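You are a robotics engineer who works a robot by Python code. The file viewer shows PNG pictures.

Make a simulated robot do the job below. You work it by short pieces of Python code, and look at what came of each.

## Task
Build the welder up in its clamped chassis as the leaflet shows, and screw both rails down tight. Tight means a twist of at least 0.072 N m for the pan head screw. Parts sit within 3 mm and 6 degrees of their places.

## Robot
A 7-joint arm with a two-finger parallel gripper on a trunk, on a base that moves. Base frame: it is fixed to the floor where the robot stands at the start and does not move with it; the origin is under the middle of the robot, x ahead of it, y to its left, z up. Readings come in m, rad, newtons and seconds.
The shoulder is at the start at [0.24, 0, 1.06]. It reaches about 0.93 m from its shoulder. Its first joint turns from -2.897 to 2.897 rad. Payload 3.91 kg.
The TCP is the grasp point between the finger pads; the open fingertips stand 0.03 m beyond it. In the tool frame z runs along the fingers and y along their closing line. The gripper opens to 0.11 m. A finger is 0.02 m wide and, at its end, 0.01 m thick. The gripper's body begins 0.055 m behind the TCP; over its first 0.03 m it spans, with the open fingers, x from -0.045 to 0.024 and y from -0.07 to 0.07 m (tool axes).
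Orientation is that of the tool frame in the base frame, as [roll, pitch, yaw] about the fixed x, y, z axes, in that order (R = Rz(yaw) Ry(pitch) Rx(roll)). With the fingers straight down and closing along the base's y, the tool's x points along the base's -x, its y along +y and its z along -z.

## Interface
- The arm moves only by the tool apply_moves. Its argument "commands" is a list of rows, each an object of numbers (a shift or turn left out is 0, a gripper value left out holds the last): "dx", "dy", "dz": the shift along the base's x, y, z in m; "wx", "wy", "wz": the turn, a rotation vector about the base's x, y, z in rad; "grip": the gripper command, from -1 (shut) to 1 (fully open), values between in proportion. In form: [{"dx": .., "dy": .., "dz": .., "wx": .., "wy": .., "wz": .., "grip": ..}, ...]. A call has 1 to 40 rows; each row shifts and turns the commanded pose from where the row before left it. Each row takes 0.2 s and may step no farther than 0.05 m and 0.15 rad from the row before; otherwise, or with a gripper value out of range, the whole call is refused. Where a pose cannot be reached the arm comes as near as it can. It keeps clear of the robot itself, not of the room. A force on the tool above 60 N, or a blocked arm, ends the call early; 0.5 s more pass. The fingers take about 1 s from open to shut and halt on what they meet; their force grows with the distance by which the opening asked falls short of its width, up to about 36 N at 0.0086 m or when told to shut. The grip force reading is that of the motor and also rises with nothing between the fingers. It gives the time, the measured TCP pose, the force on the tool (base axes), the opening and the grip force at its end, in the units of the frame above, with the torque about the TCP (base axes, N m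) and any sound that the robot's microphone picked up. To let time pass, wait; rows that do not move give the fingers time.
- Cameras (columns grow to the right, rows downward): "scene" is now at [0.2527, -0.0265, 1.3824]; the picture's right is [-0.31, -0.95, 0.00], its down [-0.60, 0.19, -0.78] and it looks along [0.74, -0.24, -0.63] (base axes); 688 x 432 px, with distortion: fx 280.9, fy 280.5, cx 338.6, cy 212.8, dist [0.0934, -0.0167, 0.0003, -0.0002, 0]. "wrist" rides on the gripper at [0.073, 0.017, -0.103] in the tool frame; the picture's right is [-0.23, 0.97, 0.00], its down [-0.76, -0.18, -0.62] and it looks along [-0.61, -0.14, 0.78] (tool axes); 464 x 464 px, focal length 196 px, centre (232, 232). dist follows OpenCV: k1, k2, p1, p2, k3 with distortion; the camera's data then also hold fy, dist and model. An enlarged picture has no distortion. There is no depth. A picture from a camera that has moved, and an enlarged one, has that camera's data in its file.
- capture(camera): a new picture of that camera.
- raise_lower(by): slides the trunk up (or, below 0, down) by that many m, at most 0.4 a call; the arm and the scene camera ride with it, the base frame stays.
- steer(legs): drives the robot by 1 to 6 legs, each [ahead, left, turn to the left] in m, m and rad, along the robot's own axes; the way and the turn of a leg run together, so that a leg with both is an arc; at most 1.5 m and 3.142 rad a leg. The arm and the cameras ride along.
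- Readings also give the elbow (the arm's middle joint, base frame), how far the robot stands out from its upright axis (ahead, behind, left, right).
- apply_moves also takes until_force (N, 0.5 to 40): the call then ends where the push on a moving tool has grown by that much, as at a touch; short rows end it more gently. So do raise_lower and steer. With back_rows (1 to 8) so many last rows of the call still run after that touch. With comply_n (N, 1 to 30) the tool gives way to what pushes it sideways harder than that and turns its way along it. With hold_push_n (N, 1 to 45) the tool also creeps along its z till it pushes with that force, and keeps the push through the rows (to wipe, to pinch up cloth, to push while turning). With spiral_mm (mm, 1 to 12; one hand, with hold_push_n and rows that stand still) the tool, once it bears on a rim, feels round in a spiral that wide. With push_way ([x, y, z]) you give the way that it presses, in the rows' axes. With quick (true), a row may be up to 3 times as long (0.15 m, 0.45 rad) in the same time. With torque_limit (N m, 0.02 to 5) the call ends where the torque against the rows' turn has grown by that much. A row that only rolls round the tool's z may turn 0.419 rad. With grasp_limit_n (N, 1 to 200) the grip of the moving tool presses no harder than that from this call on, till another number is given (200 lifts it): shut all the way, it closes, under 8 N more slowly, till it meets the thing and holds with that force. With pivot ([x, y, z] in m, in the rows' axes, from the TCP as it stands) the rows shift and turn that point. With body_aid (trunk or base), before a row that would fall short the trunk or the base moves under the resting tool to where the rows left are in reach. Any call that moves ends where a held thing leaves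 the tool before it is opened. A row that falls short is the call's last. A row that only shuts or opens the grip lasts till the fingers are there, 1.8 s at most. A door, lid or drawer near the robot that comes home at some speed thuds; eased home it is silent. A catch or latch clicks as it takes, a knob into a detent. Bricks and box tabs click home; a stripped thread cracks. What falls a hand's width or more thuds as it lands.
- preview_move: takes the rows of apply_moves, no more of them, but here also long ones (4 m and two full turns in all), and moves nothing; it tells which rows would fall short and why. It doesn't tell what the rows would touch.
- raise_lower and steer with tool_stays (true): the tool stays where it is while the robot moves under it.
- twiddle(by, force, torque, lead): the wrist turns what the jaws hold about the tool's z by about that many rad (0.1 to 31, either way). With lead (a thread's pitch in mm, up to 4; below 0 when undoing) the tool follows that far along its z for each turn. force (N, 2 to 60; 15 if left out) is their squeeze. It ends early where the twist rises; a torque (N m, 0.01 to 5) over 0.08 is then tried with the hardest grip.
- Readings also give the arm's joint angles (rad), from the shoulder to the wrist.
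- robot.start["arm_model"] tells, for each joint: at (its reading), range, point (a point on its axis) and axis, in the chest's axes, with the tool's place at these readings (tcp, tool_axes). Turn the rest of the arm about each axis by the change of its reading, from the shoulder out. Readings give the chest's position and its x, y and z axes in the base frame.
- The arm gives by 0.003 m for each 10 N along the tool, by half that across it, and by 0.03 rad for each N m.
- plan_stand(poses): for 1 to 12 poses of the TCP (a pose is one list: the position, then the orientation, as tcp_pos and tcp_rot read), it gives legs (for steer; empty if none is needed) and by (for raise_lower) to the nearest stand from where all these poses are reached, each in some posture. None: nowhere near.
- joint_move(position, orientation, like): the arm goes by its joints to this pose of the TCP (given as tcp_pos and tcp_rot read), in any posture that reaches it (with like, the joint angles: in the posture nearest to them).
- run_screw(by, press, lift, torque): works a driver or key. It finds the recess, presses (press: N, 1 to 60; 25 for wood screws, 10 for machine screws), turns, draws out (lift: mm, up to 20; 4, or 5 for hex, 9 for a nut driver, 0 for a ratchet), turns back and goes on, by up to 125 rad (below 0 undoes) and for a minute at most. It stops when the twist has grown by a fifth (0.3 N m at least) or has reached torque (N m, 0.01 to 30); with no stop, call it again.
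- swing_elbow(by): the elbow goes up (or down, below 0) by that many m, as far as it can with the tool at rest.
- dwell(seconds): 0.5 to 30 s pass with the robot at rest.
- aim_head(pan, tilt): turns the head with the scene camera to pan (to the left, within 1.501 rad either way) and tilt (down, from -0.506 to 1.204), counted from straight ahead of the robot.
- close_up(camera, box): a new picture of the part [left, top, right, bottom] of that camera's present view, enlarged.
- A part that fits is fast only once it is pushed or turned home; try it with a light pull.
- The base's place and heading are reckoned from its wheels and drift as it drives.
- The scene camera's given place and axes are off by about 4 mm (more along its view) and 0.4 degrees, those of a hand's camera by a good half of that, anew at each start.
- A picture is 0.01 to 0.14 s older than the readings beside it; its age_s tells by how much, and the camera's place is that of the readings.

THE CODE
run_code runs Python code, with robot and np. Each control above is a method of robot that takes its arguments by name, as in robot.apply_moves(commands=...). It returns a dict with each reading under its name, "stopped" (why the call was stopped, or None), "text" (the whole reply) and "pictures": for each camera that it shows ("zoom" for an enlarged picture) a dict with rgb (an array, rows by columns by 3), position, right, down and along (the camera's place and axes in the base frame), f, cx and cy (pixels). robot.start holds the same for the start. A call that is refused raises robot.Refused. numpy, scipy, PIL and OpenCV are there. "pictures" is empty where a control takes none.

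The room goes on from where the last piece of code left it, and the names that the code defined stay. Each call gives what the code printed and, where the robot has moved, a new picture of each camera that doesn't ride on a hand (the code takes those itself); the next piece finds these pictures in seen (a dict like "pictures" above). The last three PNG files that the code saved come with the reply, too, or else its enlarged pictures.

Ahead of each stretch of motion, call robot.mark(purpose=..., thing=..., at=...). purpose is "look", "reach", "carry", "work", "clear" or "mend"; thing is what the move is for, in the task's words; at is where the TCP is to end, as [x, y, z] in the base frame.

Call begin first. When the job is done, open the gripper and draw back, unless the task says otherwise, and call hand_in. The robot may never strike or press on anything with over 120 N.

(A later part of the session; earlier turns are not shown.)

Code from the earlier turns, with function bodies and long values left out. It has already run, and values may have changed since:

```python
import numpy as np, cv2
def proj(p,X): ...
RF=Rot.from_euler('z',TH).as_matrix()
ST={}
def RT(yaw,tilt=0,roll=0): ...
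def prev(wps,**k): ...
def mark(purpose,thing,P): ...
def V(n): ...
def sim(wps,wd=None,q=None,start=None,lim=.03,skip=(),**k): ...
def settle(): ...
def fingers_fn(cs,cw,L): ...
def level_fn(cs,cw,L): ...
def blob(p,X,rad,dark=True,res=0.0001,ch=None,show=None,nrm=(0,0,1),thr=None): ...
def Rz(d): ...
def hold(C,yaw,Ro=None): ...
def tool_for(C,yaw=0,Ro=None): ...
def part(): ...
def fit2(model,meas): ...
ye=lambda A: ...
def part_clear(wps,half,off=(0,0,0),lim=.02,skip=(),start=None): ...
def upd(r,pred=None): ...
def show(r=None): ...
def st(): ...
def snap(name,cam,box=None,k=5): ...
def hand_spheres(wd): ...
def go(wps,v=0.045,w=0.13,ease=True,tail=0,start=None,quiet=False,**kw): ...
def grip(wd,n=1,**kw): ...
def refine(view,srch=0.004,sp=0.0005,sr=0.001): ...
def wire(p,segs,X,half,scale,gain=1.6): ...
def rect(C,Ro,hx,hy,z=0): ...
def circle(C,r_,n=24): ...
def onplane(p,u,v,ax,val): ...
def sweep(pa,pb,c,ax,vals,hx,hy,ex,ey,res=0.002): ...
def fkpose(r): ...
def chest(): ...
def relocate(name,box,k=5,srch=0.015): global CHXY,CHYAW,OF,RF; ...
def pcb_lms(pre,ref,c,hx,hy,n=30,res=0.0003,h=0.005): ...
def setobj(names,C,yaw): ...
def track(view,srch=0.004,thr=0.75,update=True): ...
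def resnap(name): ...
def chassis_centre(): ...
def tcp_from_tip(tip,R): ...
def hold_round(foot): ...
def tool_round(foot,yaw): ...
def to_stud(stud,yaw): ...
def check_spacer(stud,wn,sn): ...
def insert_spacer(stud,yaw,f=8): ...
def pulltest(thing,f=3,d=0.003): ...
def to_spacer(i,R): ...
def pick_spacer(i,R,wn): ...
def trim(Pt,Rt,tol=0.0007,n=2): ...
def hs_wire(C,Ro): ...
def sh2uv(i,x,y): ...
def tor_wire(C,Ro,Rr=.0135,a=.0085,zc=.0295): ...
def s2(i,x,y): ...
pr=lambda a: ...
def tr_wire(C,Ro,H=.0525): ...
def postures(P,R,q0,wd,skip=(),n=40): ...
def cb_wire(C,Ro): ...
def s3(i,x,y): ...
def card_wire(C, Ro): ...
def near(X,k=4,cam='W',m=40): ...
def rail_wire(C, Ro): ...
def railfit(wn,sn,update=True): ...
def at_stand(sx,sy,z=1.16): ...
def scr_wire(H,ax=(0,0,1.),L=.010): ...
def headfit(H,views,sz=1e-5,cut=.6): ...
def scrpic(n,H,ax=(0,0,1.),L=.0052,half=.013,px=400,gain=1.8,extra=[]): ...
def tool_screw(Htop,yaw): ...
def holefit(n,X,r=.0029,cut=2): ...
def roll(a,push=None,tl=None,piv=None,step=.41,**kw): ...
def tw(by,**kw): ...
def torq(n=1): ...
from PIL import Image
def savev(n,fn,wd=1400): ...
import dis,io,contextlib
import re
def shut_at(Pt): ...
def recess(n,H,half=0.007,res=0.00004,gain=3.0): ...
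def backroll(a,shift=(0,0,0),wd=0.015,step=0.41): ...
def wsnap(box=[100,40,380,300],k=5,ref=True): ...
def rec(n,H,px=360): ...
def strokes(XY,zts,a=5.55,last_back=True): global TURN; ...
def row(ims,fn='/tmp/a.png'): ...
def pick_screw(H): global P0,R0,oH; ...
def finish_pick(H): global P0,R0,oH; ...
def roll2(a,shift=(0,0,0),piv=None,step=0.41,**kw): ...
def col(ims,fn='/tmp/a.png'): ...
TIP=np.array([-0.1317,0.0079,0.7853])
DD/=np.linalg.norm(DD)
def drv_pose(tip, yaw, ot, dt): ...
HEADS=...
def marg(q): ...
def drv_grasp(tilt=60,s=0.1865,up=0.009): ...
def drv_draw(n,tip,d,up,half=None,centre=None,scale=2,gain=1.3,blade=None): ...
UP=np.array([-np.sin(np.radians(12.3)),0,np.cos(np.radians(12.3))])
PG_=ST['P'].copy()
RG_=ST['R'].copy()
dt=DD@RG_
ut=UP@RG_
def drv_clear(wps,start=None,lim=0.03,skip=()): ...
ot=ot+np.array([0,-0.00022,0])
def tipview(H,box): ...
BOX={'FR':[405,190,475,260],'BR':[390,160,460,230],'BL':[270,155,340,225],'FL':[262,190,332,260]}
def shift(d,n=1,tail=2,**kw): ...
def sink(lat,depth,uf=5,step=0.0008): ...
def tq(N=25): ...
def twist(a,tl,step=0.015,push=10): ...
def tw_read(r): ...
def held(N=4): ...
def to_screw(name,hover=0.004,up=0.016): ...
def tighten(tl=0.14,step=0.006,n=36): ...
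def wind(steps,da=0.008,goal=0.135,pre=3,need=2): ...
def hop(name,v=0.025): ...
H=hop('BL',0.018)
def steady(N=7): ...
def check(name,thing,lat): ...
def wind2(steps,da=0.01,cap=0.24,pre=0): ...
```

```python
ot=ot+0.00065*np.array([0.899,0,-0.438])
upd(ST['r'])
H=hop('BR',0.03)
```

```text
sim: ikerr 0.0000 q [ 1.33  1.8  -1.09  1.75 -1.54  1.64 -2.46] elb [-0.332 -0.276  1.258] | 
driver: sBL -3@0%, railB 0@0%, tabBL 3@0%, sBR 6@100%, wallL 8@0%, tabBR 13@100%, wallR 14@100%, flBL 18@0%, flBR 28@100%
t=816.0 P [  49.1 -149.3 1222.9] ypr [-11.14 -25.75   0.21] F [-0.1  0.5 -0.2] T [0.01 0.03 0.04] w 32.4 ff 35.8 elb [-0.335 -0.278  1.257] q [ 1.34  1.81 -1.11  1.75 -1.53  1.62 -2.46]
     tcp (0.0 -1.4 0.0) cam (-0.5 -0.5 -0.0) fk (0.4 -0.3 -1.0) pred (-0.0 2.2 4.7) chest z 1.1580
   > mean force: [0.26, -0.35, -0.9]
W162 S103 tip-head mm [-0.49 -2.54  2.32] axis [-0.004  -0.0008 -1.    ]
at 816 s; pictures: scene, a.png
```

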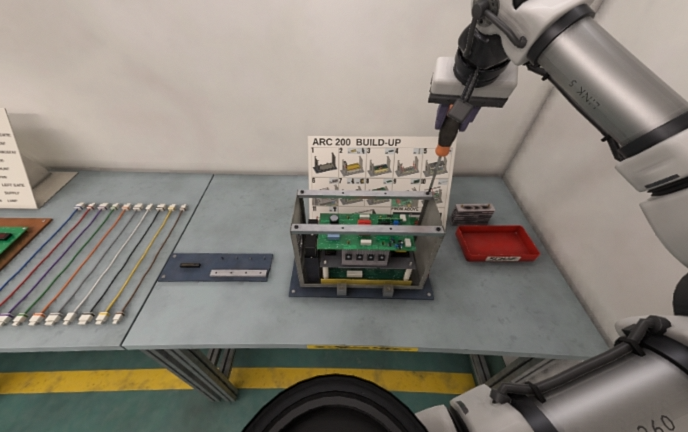

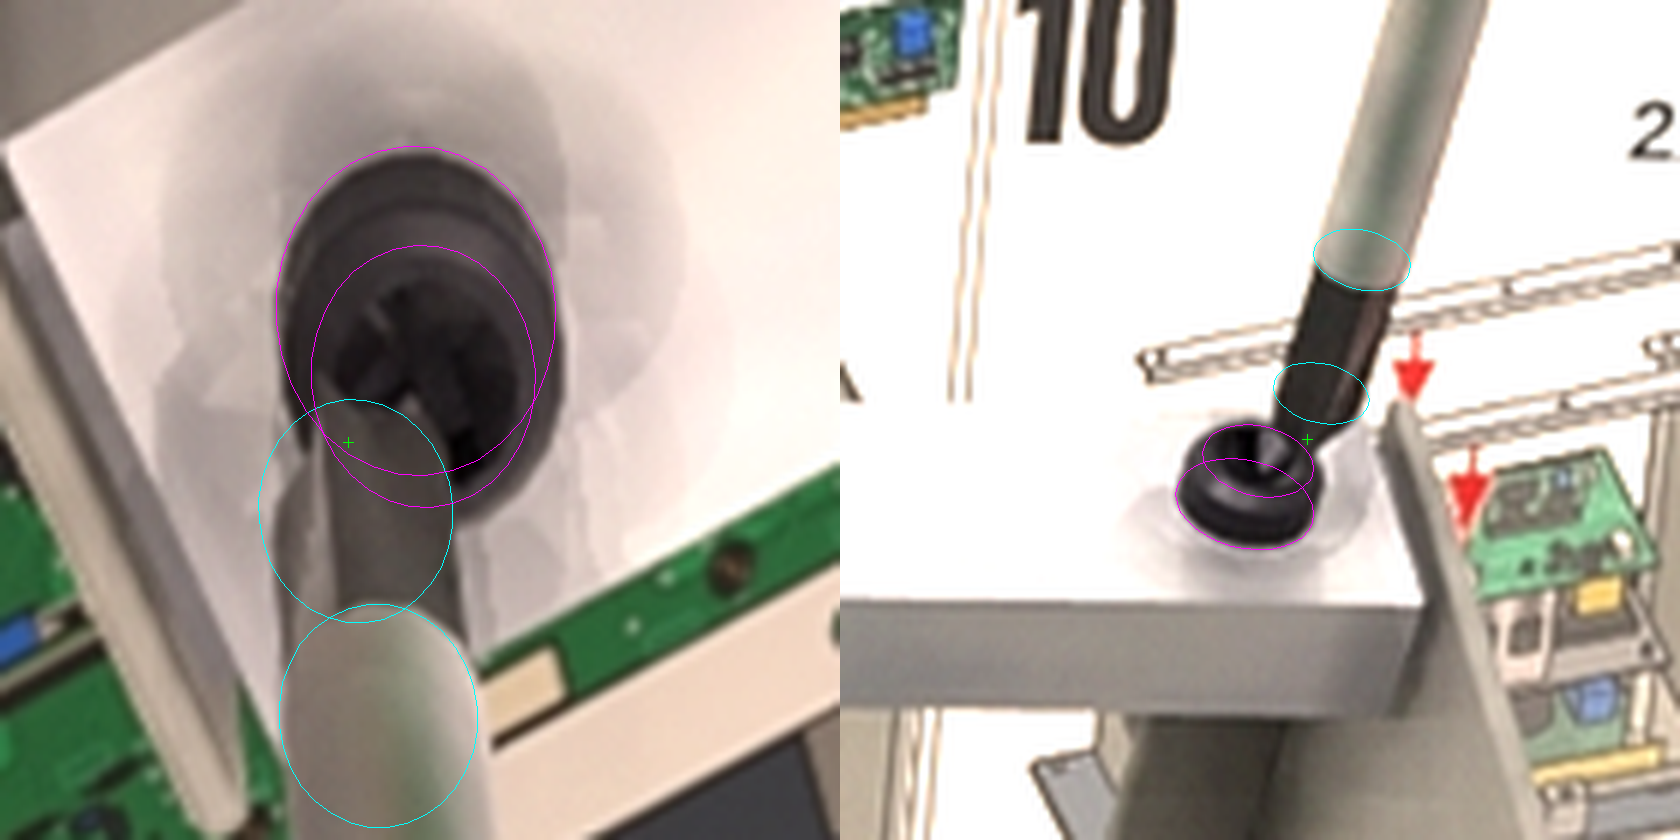

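```python
def check(name,thing,lat,extra=0):
    H=HEADS[name]
    mark('work',thing,ST['P']-[0,0,0.005])
    r=sink(lat,0.010)
    tipview(H,BOX[name]); e=(ST['P']+ST['R']@ot-H)*1000
    if not(r['stopped'] and e[2]<-1.8 and np.hypot(e[0]-0.3,e[1])<1.0): print('NOT SEATED'); return
    wind(16,da=0.012,goal=0.155,pre=3,need=2)
    if extra: wind2(extra)
    m=steady(10); tipview(H,BOX[name]); return m
shift([0.0007,0.002,0],n=2)
tipview(H,BOX['BR']); e=(ST['P']+ST['R']@ot-H)
lat=np.array([0.0003,-0.0001])-e[:2]
if np.linalg.norm(lat)<0.0016: m=check('BR','screw 4',0.85*lat)
```

```text
t=816.9 P [  50.8 -145.9 1221.6] ypr [-11.15 -25.78   0.18] F [-0.7  0.2 -0.3] T [0.03 0.02 0.01] w 32.4 ff 35.6 elb [-0.332 -0.275  1.258] q [ 1.33  1.81 -1.11  1.76 -1.54  1.62 -2.45]
     tcp (0.0 -0.3 0.0) cam (-0.5 0.0 0.0) fk (0.4 -0.0 -0.7) pred - chest z 1.1580
   > mean force: [0.17, 0.02, -1.01]
W163 S104 tip-head mm [1.14 0.94 1.48] axis [-0.0036 -0.0004 -1.    ]
t=819.2 P [  50.4 -146.9 1218.3] ypr [-11.09 -25.64   0.31] F [-0.1 -0.1  0. ] T [-0.06 -0.05  0.01] w 32.4 ff 35.5 elb [-0.332 -0.277  1.256] q [ 1.34  1.8  -1.12  1.76 -1.54  1.62 -2.45]
     tcp (0.0 -1.3 0.0) cam (0.3 0.1 0.1) fk (0.1 -0.4 -1.2) pred - chest z 1.1580
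   > stopped in row 9: the force on the tool changed by as much as was asked; the commanded pose now lies on the row's line, as far along as the tool got
W164 S105 tip-head mm [ 0.46 -0.11 -2.17] axis [-0.006  -0.0016 -1.    ]
0.012 rad twist 0.014 Fz 8.6 yaw -11.66 z 1217.8 []
0.024 rad twist 0.064 Fz 10.1 yaw -12.12 z 1217.8 []
0.036 rad twist 0.033 Fz 7.4 yaw -13.13 z 1217.8 []
0.048 rad twist 0.067 Fz 7.1 yaw -13.58 z 1217.7 []
0.060 rad twist 0.150 Fz 9.9 yaw -14.30 z 1217.7 []
0.072 rad twist 0.169 Fz 9.1 yaw -14.95 z 1217.0 []
held [0.177 0.118 0.112 0.109 0.075 0.117 0.087 0.108 0.158 0.136] late mean 0.113
W165 S106 tip-head mm [ 0.41 -0.19 -2.7 ] axis [-0.0007 -0.0051 -1.    ]
at 829 s; pictures: scene, a.png
```

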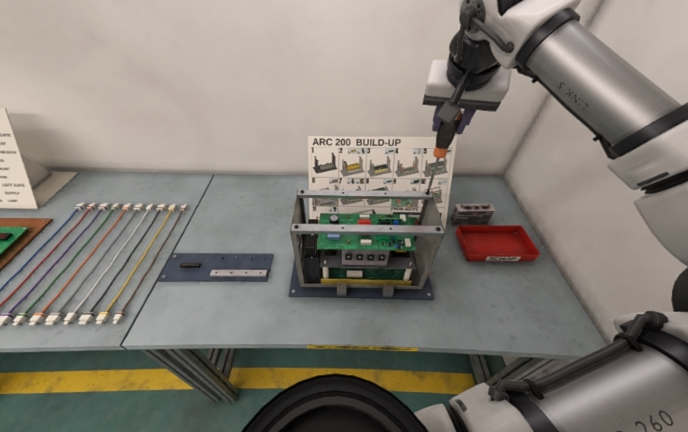

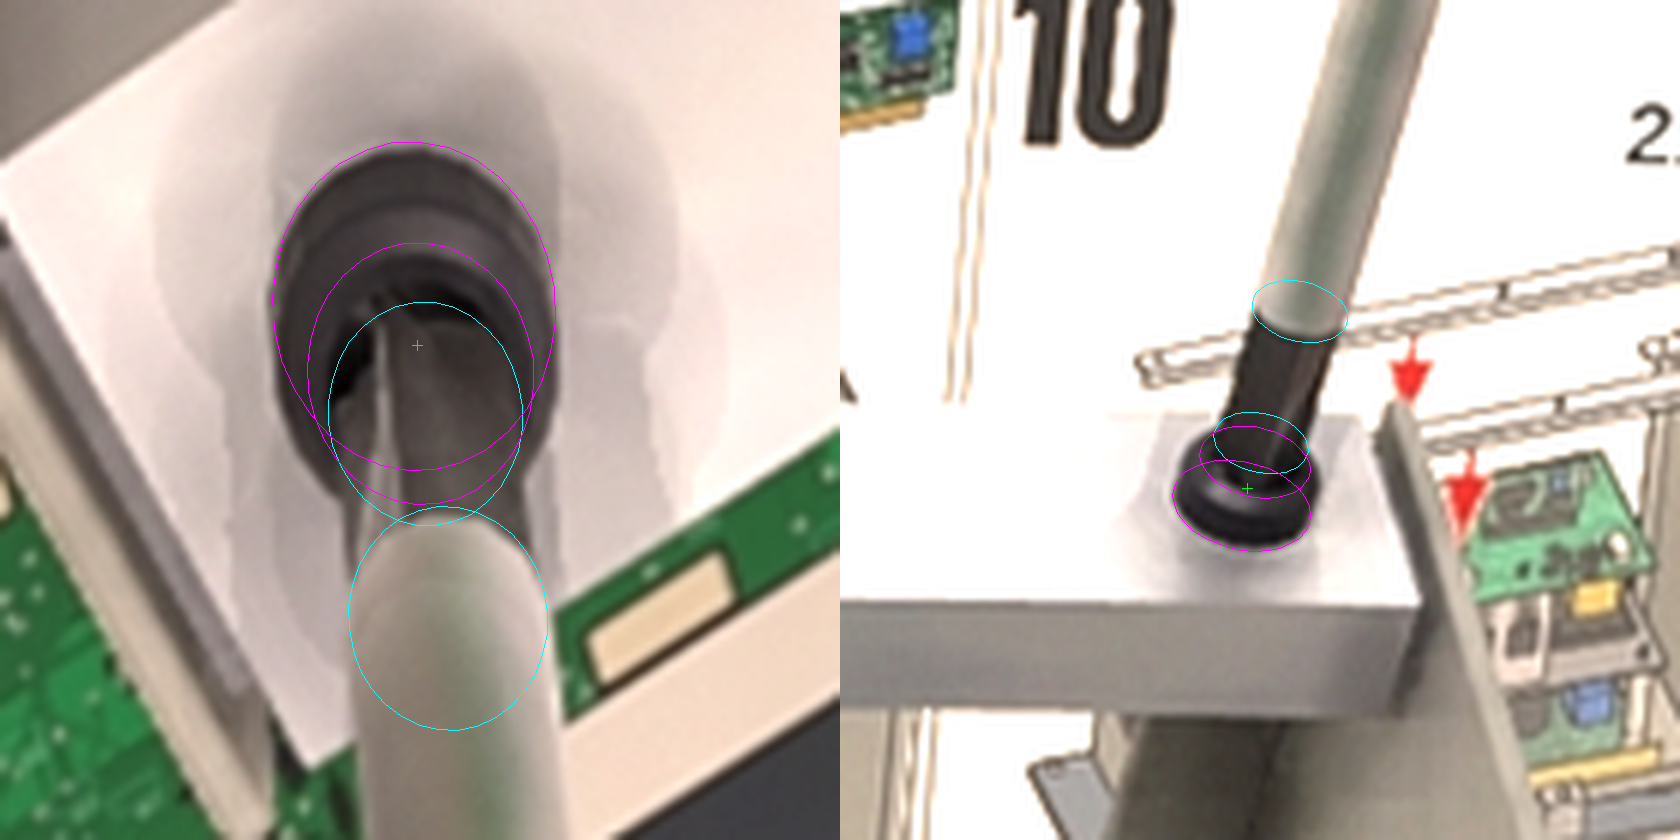

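```python
H=hop('FR',0.018)
```

```text
sim: ikerr 0.0000 q [ 1.56  1.87 -1.01  2.06 -1.46  1.75 -1.94] elb [-0.41  -0.286  1.283] | 
driver: sBR -4@0%, railB 0@0%, tabBR 3@0%, sFR 6@100%, wallR 8@0%, railF 10@100%, tabFR 13@100%, flBR 18@0%, flFR 28@100%
t=831.5 P [ -59.9 -145.1 1222.9] ypr [-35.52 -25.49  -0.27] F [-0.1 -0.4 -1.1] T [ 0.01 -0.03  0.  ] w 32.4 ff 36.1 elb [-0.409 -0.284  1.28 ] q [ 1.56  1.87 -1.02  2.07 -1.46  1.74 -1.93]
     tcp (-0.1 -0.2 -0.5) cam (0.1 -0.3 -0.1) fk (-0.3 -0.0 -1.2) pred (0.1 0.5 4.7) chest z 1.1579
   > mean force: [0.4, 0.01, -1.04]
W166 S107 tip-head mm [-0.39  1.51  2.72] axis [-0.0028  0.0099 -0.9999]
at 831 s; pictures: scene, a.png
```

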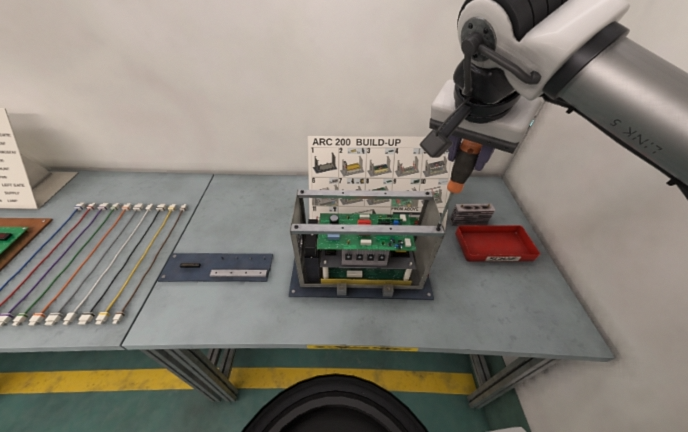

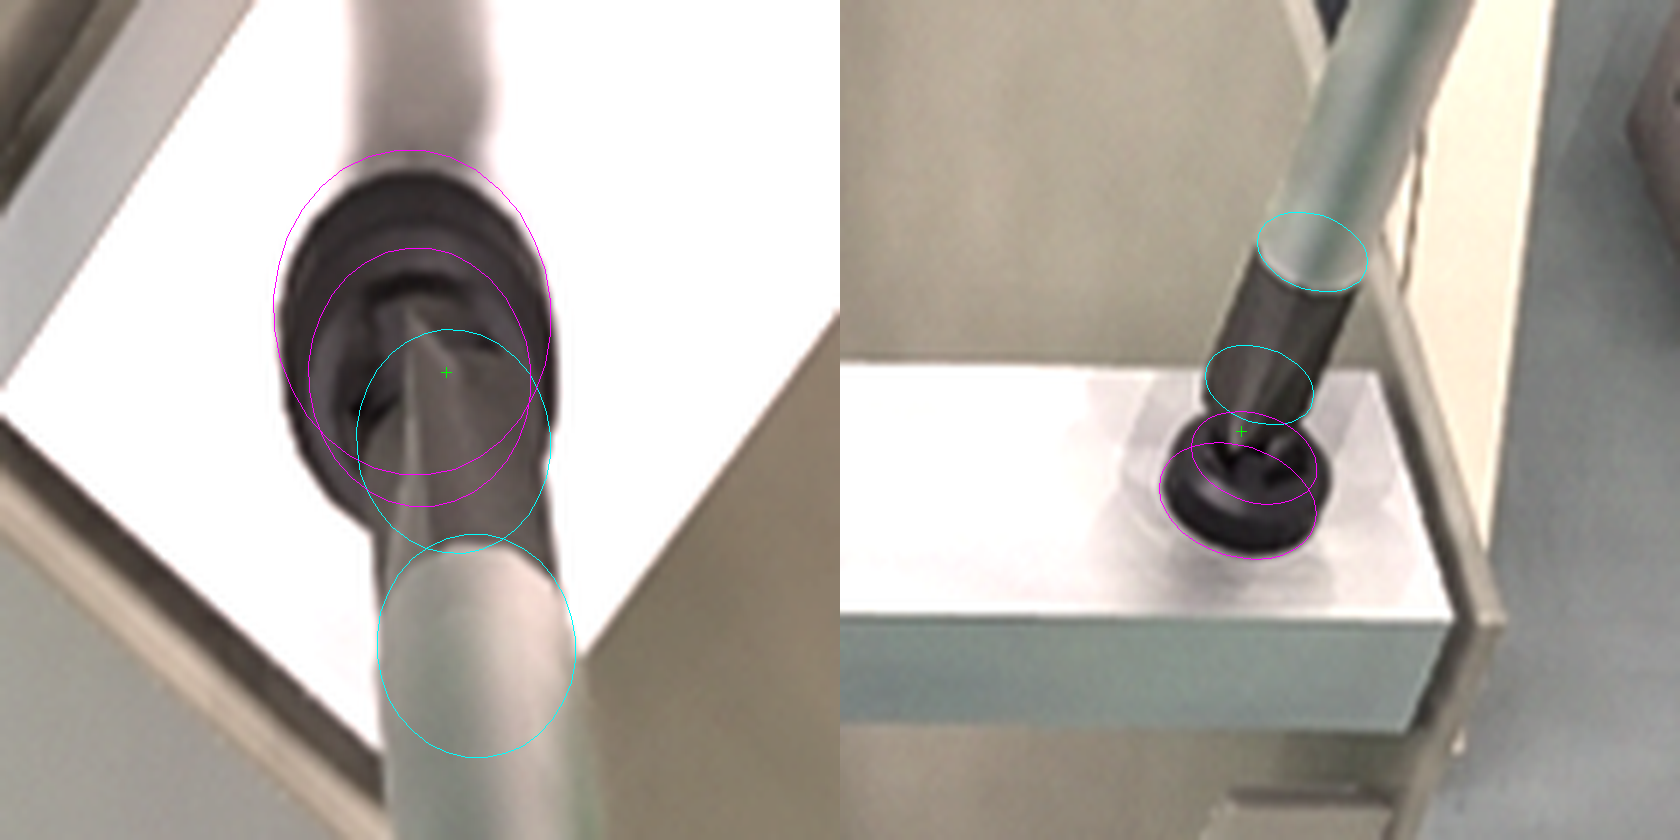

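```python
m=check('FR','screw 3',(0.0005,-0.0013))
```

```text
t=834.3 P [ -59.8 -147.  1218.7] ypr [-35.67 -25.73  -0.59] F [0.9 0.2 1.1] T [ 0.03 -0.   -0.02] w 32.4 ff 35.6 elb [-0.415 -0.291  1.28 ] q [ 1.57  1.86 -1.02  2.08 -1.47  1.73 -1.93]
     tcp (-0.8 -0.1 -1.1) cam (0.2 0.0 0.0) fk (-0.0 0.0 -1.0) pred - chest z 1.1586
   > stopped in row 12: the force on the tool changed by as much as was asked; the commanded pose now lies on the row's line, as far along as the tool got
W167 S108 tip-head mm [ 0.37 -0.13 -2.22] axis [ 0.0023  0.0116 -0.9999]
0.012 rad twist 0.051 Fz 8.9 yaw -36.19 z 1217.4 []
0.024 rad twist 0.038 Fz 9.9 yaw -36.96 z 1218.4 []
0.036 rad twist 0.075 Fz 10.0 yaw -37.68 z 1218.3 []
0.048 rad twist 0.030 Fz 9.1 yaw -37.94 z 1217.9 []
0.060 rad twist 0.139 Fz 8.6 yaw -38.94 z 1218.4 []
0.072 rad twist 0.228 Fz 8.8 yaw -39.45 z 1217.9 []
held [0.189 0.162 0.187 0.184 0.177 0.157 0.144 0.141 0.165 0.183] late mean 0.167
W168 S109 tip-head mm [ 0.34 -0.24 -2.34] axis [ 0.0057  0.002  -1.    ]
at 844 s; pictures: scene, a.png
```

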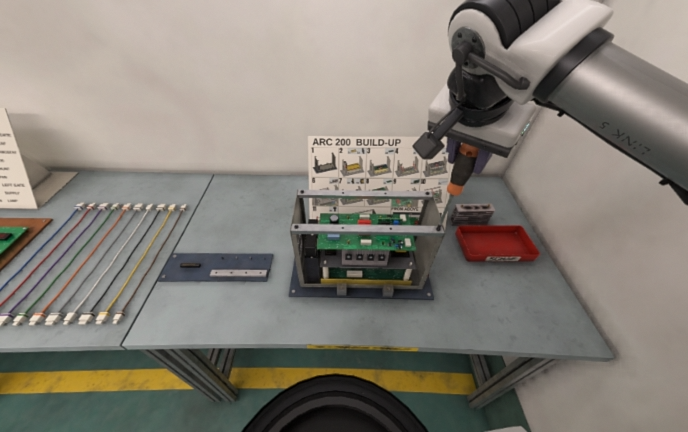

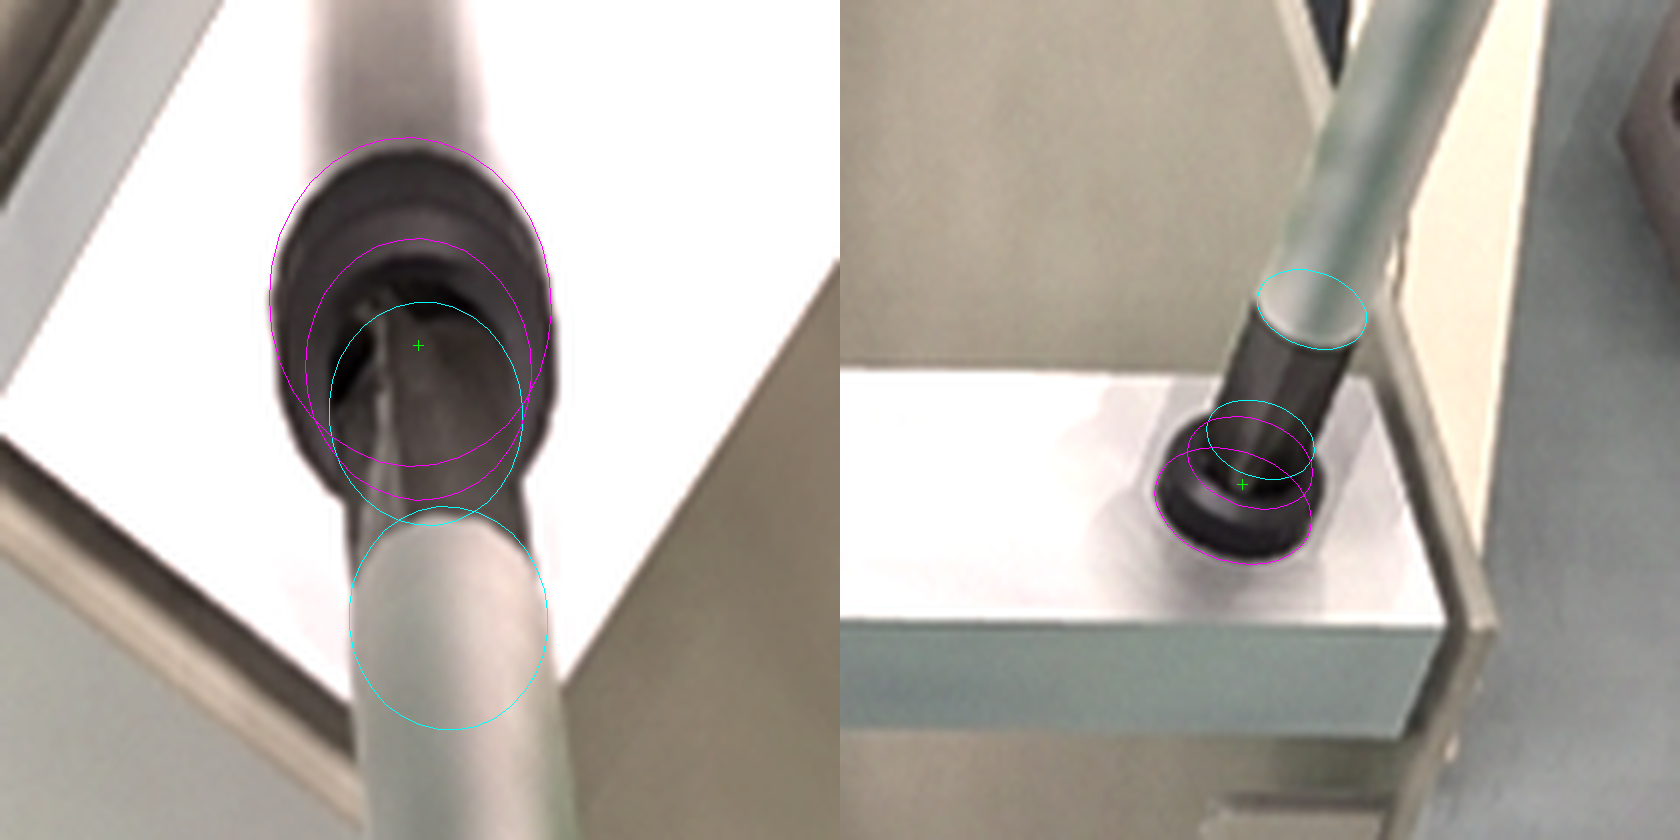

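```python
P0=ST['P'].copy(); R0=ST['R'].copy()
wps=[(P0+[0,0,0.014],R0),(P0+[-0.012,0,0.03],R0),(np.array([-0.14,-0.17,1.215]),RT(-50,-13)),(np.array([-0.15,-0.19,1.02]),RT(-80,28)),(PG_+[-0.002,-0.002,0.06],RT(-90.4,58)),(PG_+[0,0,0.016],RG_)]
q=sim(wps,lim=0.04); drv_clear(wps)
b=io.StringIO()
with contextlib.redirect_stdout(b): prev(wps)
print(b.getvalue())
if 'every row is in reach' in b.getvalue():
    mark('carry','screwdriver',PG_)
    go(wps,v=0.035,w=0.10,tail=2)
    n=wsnap([60,0,420,300],4); snap('S110','scene',[330,270,520,350],6)
    tipw=ST['P']+ST['R']@ot; print('tip',tipw*1000,(ST['P']-PG_)*1000)
    row([drv_draw('S110',tipw,ST['R']@dt,ST['R']@ut,half=330,scale=1.5)])
```

```text
sim: ikerr 0.0000 q [ 1.79  1.04 -1.66  1.54 -1.07  1.68 -1.74] elb [-0.479 -0.26   0.975] | finger-bench 19@100%, finger-plate 23@100%, box-bench 33@100%, body-term 37@100%, finger-flFR 38@100%, finger-wallR 39@100%
driver: sFR -3@0%, railF 0@0%, tabFR 3@0%, wallR 8@0%, bench 13@100%, flFR 18@0%
17 rows: every row is in reach

t=848.8 P [-131.1 -180.9  818.6] ypr [-90.81  60.27   0.51] F [-0.  -0.2 -0.5] T [-0.07  0.03  0.01] w 32.4 ff 35.9 elb [-0.472 -0.275  1.004] q [ 1.77  1.15 -1.76  1.52 -0.96  1.6  -1.8 ]
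     tcp (0.2 -0.7 -1.9) cam (-0.1 0.7 -1.3) fk (0.2 -0.8 0.5) pred (-2.5 1.5 3.1) chest z 1.1570
   > mean force: [0.16, -0.14, -1.32]
tip [-130.0157    6.5847  798.8102] [ 2.2179 -1.4427 12.1076]
at 849 s; pictures: scene, a.png
```

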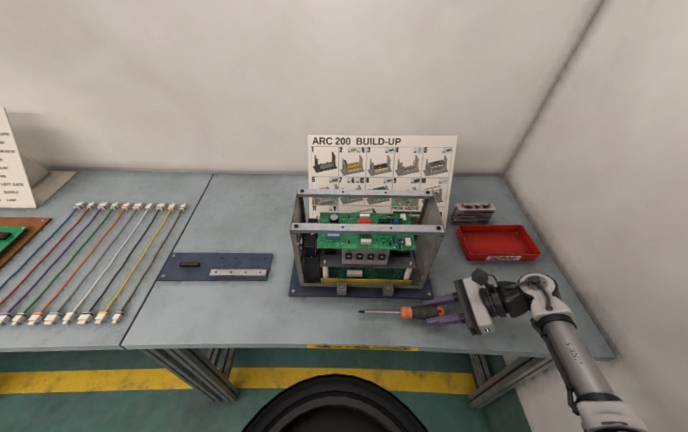

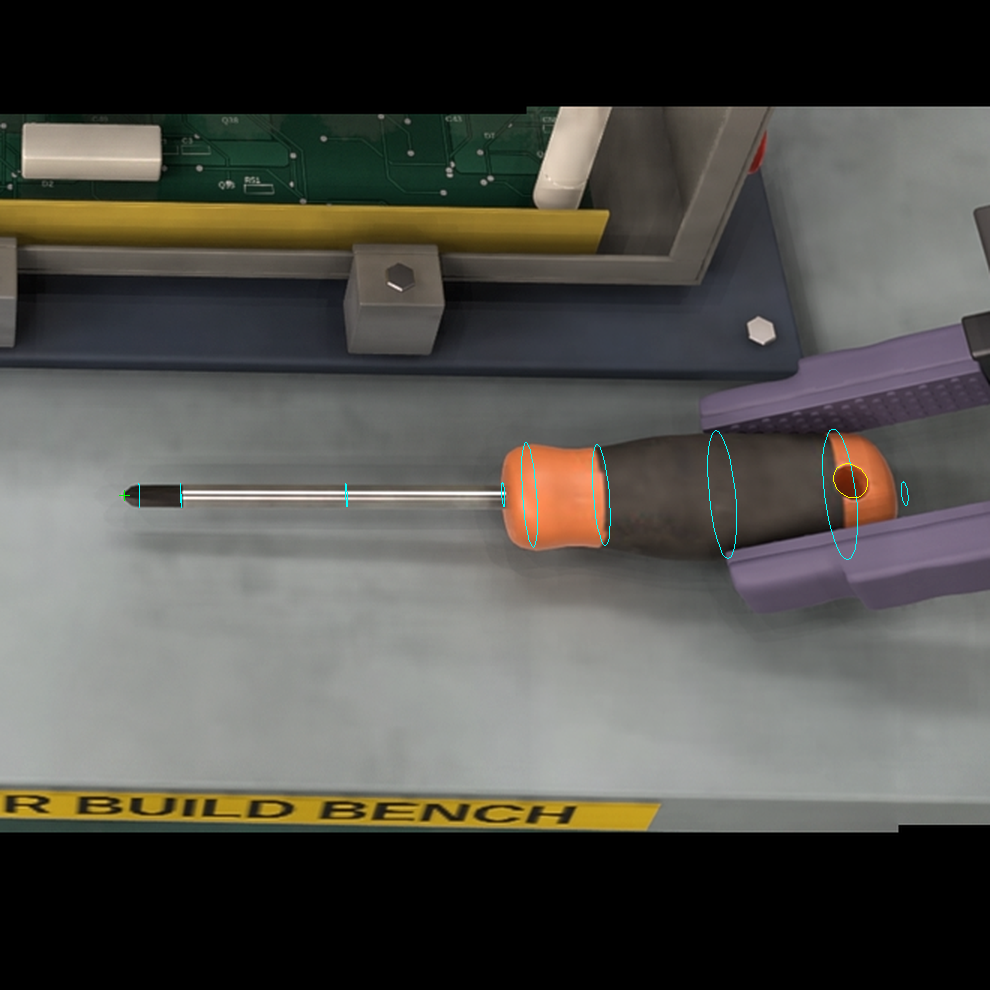

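```python
r=go([(PG_+[0,0,0.003],RG_),(PG_+[0,0,-0.0018],RG_)],v=0.003,until_force=2.5)
ST['cmd']=None
n=wsnap([60,0,420,300],4); snap('S111','scene',[330,270,520,350],6)
print('tip',(ST['P']+ST['R']@ot)*1000,(ST['P']-PG_)*1000)
row([drv_draw('S111',TIP,DD,UP,half=330,scale=1.5)])
```

```text
t=850.8 P [-135.  -178.6  805.5] ypr [-90.83  60.27   0.54] F [ 0.4 -0.1  0.7] T [ 0.02 -0.03 -0.01] w 32.4 ff 35.7 elb [-0.475 -0.274  0.997] q [ 1.77  1.13 -1.78  1.51 -0.97  1.59 -1.82]
     tcp (0.0 -0.1 0.0) cam (-1.0 0.8 -0.8) fk (0.1 -0.4 1.0) pred - chest z 1.1570
   > stopped in row 7: the force on the tool changed by as much as was asked; the commanded pose now lies on the row's line, as far along as the tool got
tip [-134.1122    8.674   786.8068] [-1.8299  0.6361  0.0051]
at 851 s; pictures: scene, a.png
```

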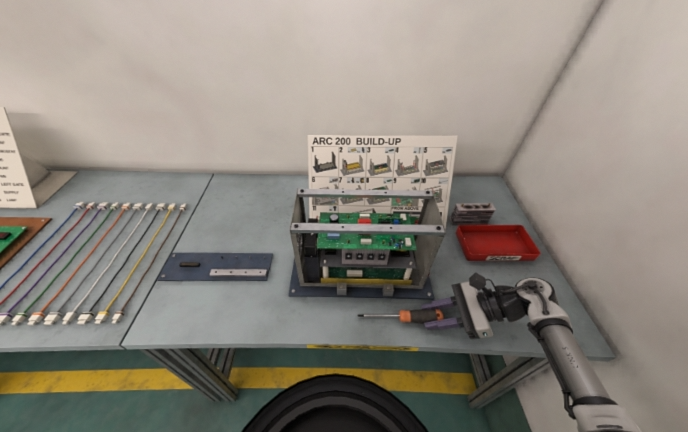

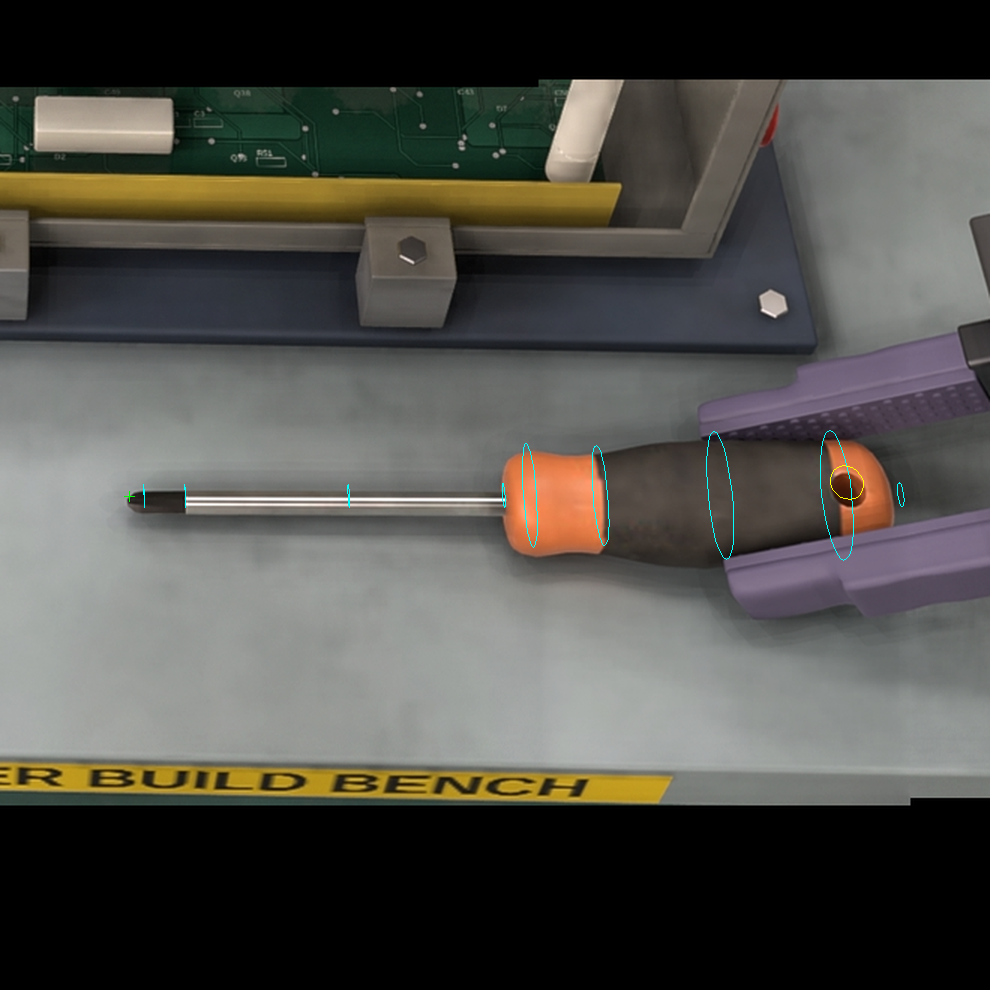

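```python
P0=ST['P'].copy(); R0=ST['R'].copy()
Pend=np.array([-0.17,-0.30,1.02])
wps=[(P0-0.05*R0[:,2]+[0,0,0.004],R0,0.052),(np.array([-0.145,-0.28,0.90]),RT(-92,50),0.08),(Pend,RT(-95,22),0.11)]
q=sim(wps,wd=0.048,lim=0.05)
mark('clear','screwdriver',Pend)
grip(0.048,n=2); ST['cmd']=None
snap('S112','scene',[330,270,520,350],6)
i1=drv_draw('S112',TIP,DD,UP,half=330,scale=1.4)
go(wps,v=0.03,w=0.1,tail=1)
snap('S113','scene',[330,270,520,350],6)
row([i1,drv_draw('S113',TIP,DD,UP,half=330,scale=1.4)])
```

```text
sim: ikerr 0.0000 q [ 1.91  1.66 -1.51  1.77 -1.09  1.62 -1.58] elb [-0.53  -0.3    1.192] | finger-bench 3@0%, finger-plate 12@0%, box-bench 16@0%, finger-flFR 33@0%, finger-wallR 33@0%, body-bench 34@0%, body-term 38@0%, flange-bench 45@0%, finger-term 46@28%, body-plate 47@0%
t=852.0 P [-136.1 -178.9  805.7] ypr [-90.8   60.3    0.47] F [0.7 0.2 0. ] T [ 0.01 -0.02  0.  ] w 48.6 ff 0.0 elb [-0.477 -0.274  0.996] q [ 1.78  1.13 -1.78  1.52 -0.97  1.59 -1.82]
     tcp (-0.2 -0.4 -0.7) cam (-0.0 -0.1 0.0) fk (0.1 -0.3 1.1) pred (0.8 0.1 -0.0) chest z 1.1570
   > mean force: [0.15, -0.06, 0.16]
t=854.9 P [-169.9 -301.8 1019.9] ypr [-94.96  21.75  -0.31] F [ 0.3  0.8 -0.1] T [-0.01 -0.01  0.02] w 110.0 ff 0.1 elb [-0.532 -0.299  1.187] q [ 1.91  1.65 -1.5   1.77 -1.1   1.62 -1.58]
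     tcp (0.1 -0.5 0.7) cam (-0.1 -0.2 -0.2) fk (0.3 -0.2 0.5) pred (-0.1 1.8 0.1) chest z 1.1585
at 855 s; pictures: scene, a.png
```

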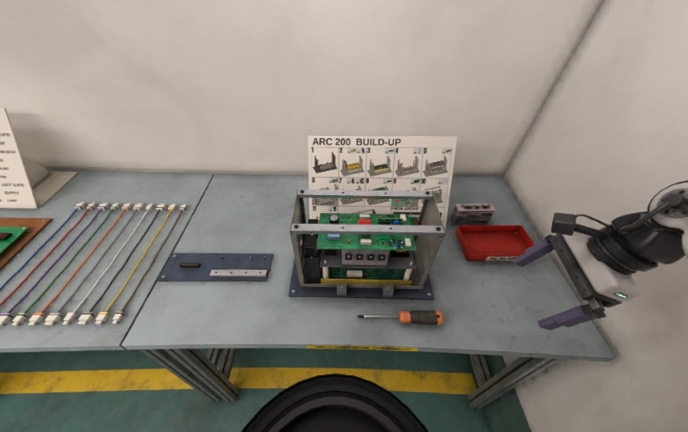

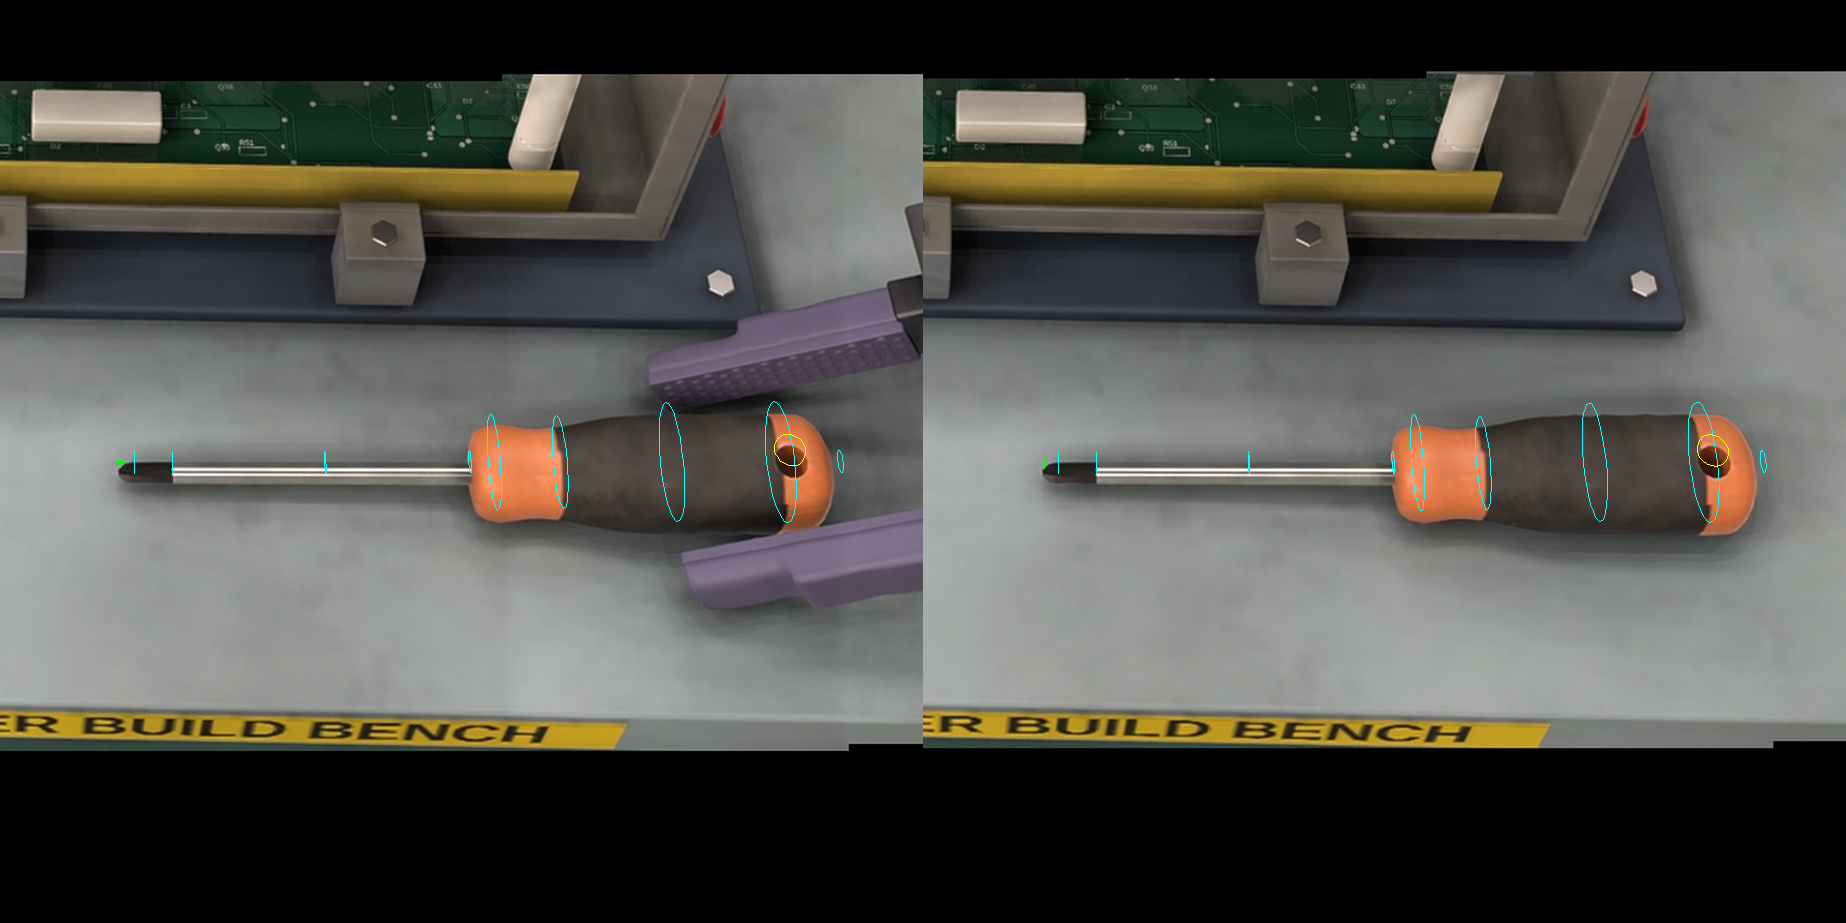

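```python
snap('S114','scene',[270,125,545,335],6); savev('S114','/tmp/a.png',1650)
nn=wsnap([0,0,464,300],4,ref=False); savev(nn,'/tmp/b.png',1500)
p=V('S2'); uv=np.ravel(proj(p,np.array([0.26,-0.06,0.92])))
im=Image.fromarray(np.asarray(p['rgb']).astype(np.uint8)); u,v_=uv[:2]
im.crop((int(u-400),int(v_+165),int(u+400),int(v_+420))).resize((1920,612),Image.LANCZOS).save('/tmp/c.png')
```

```text
at 855 s; pictures: a.png, b.png, c.png
```

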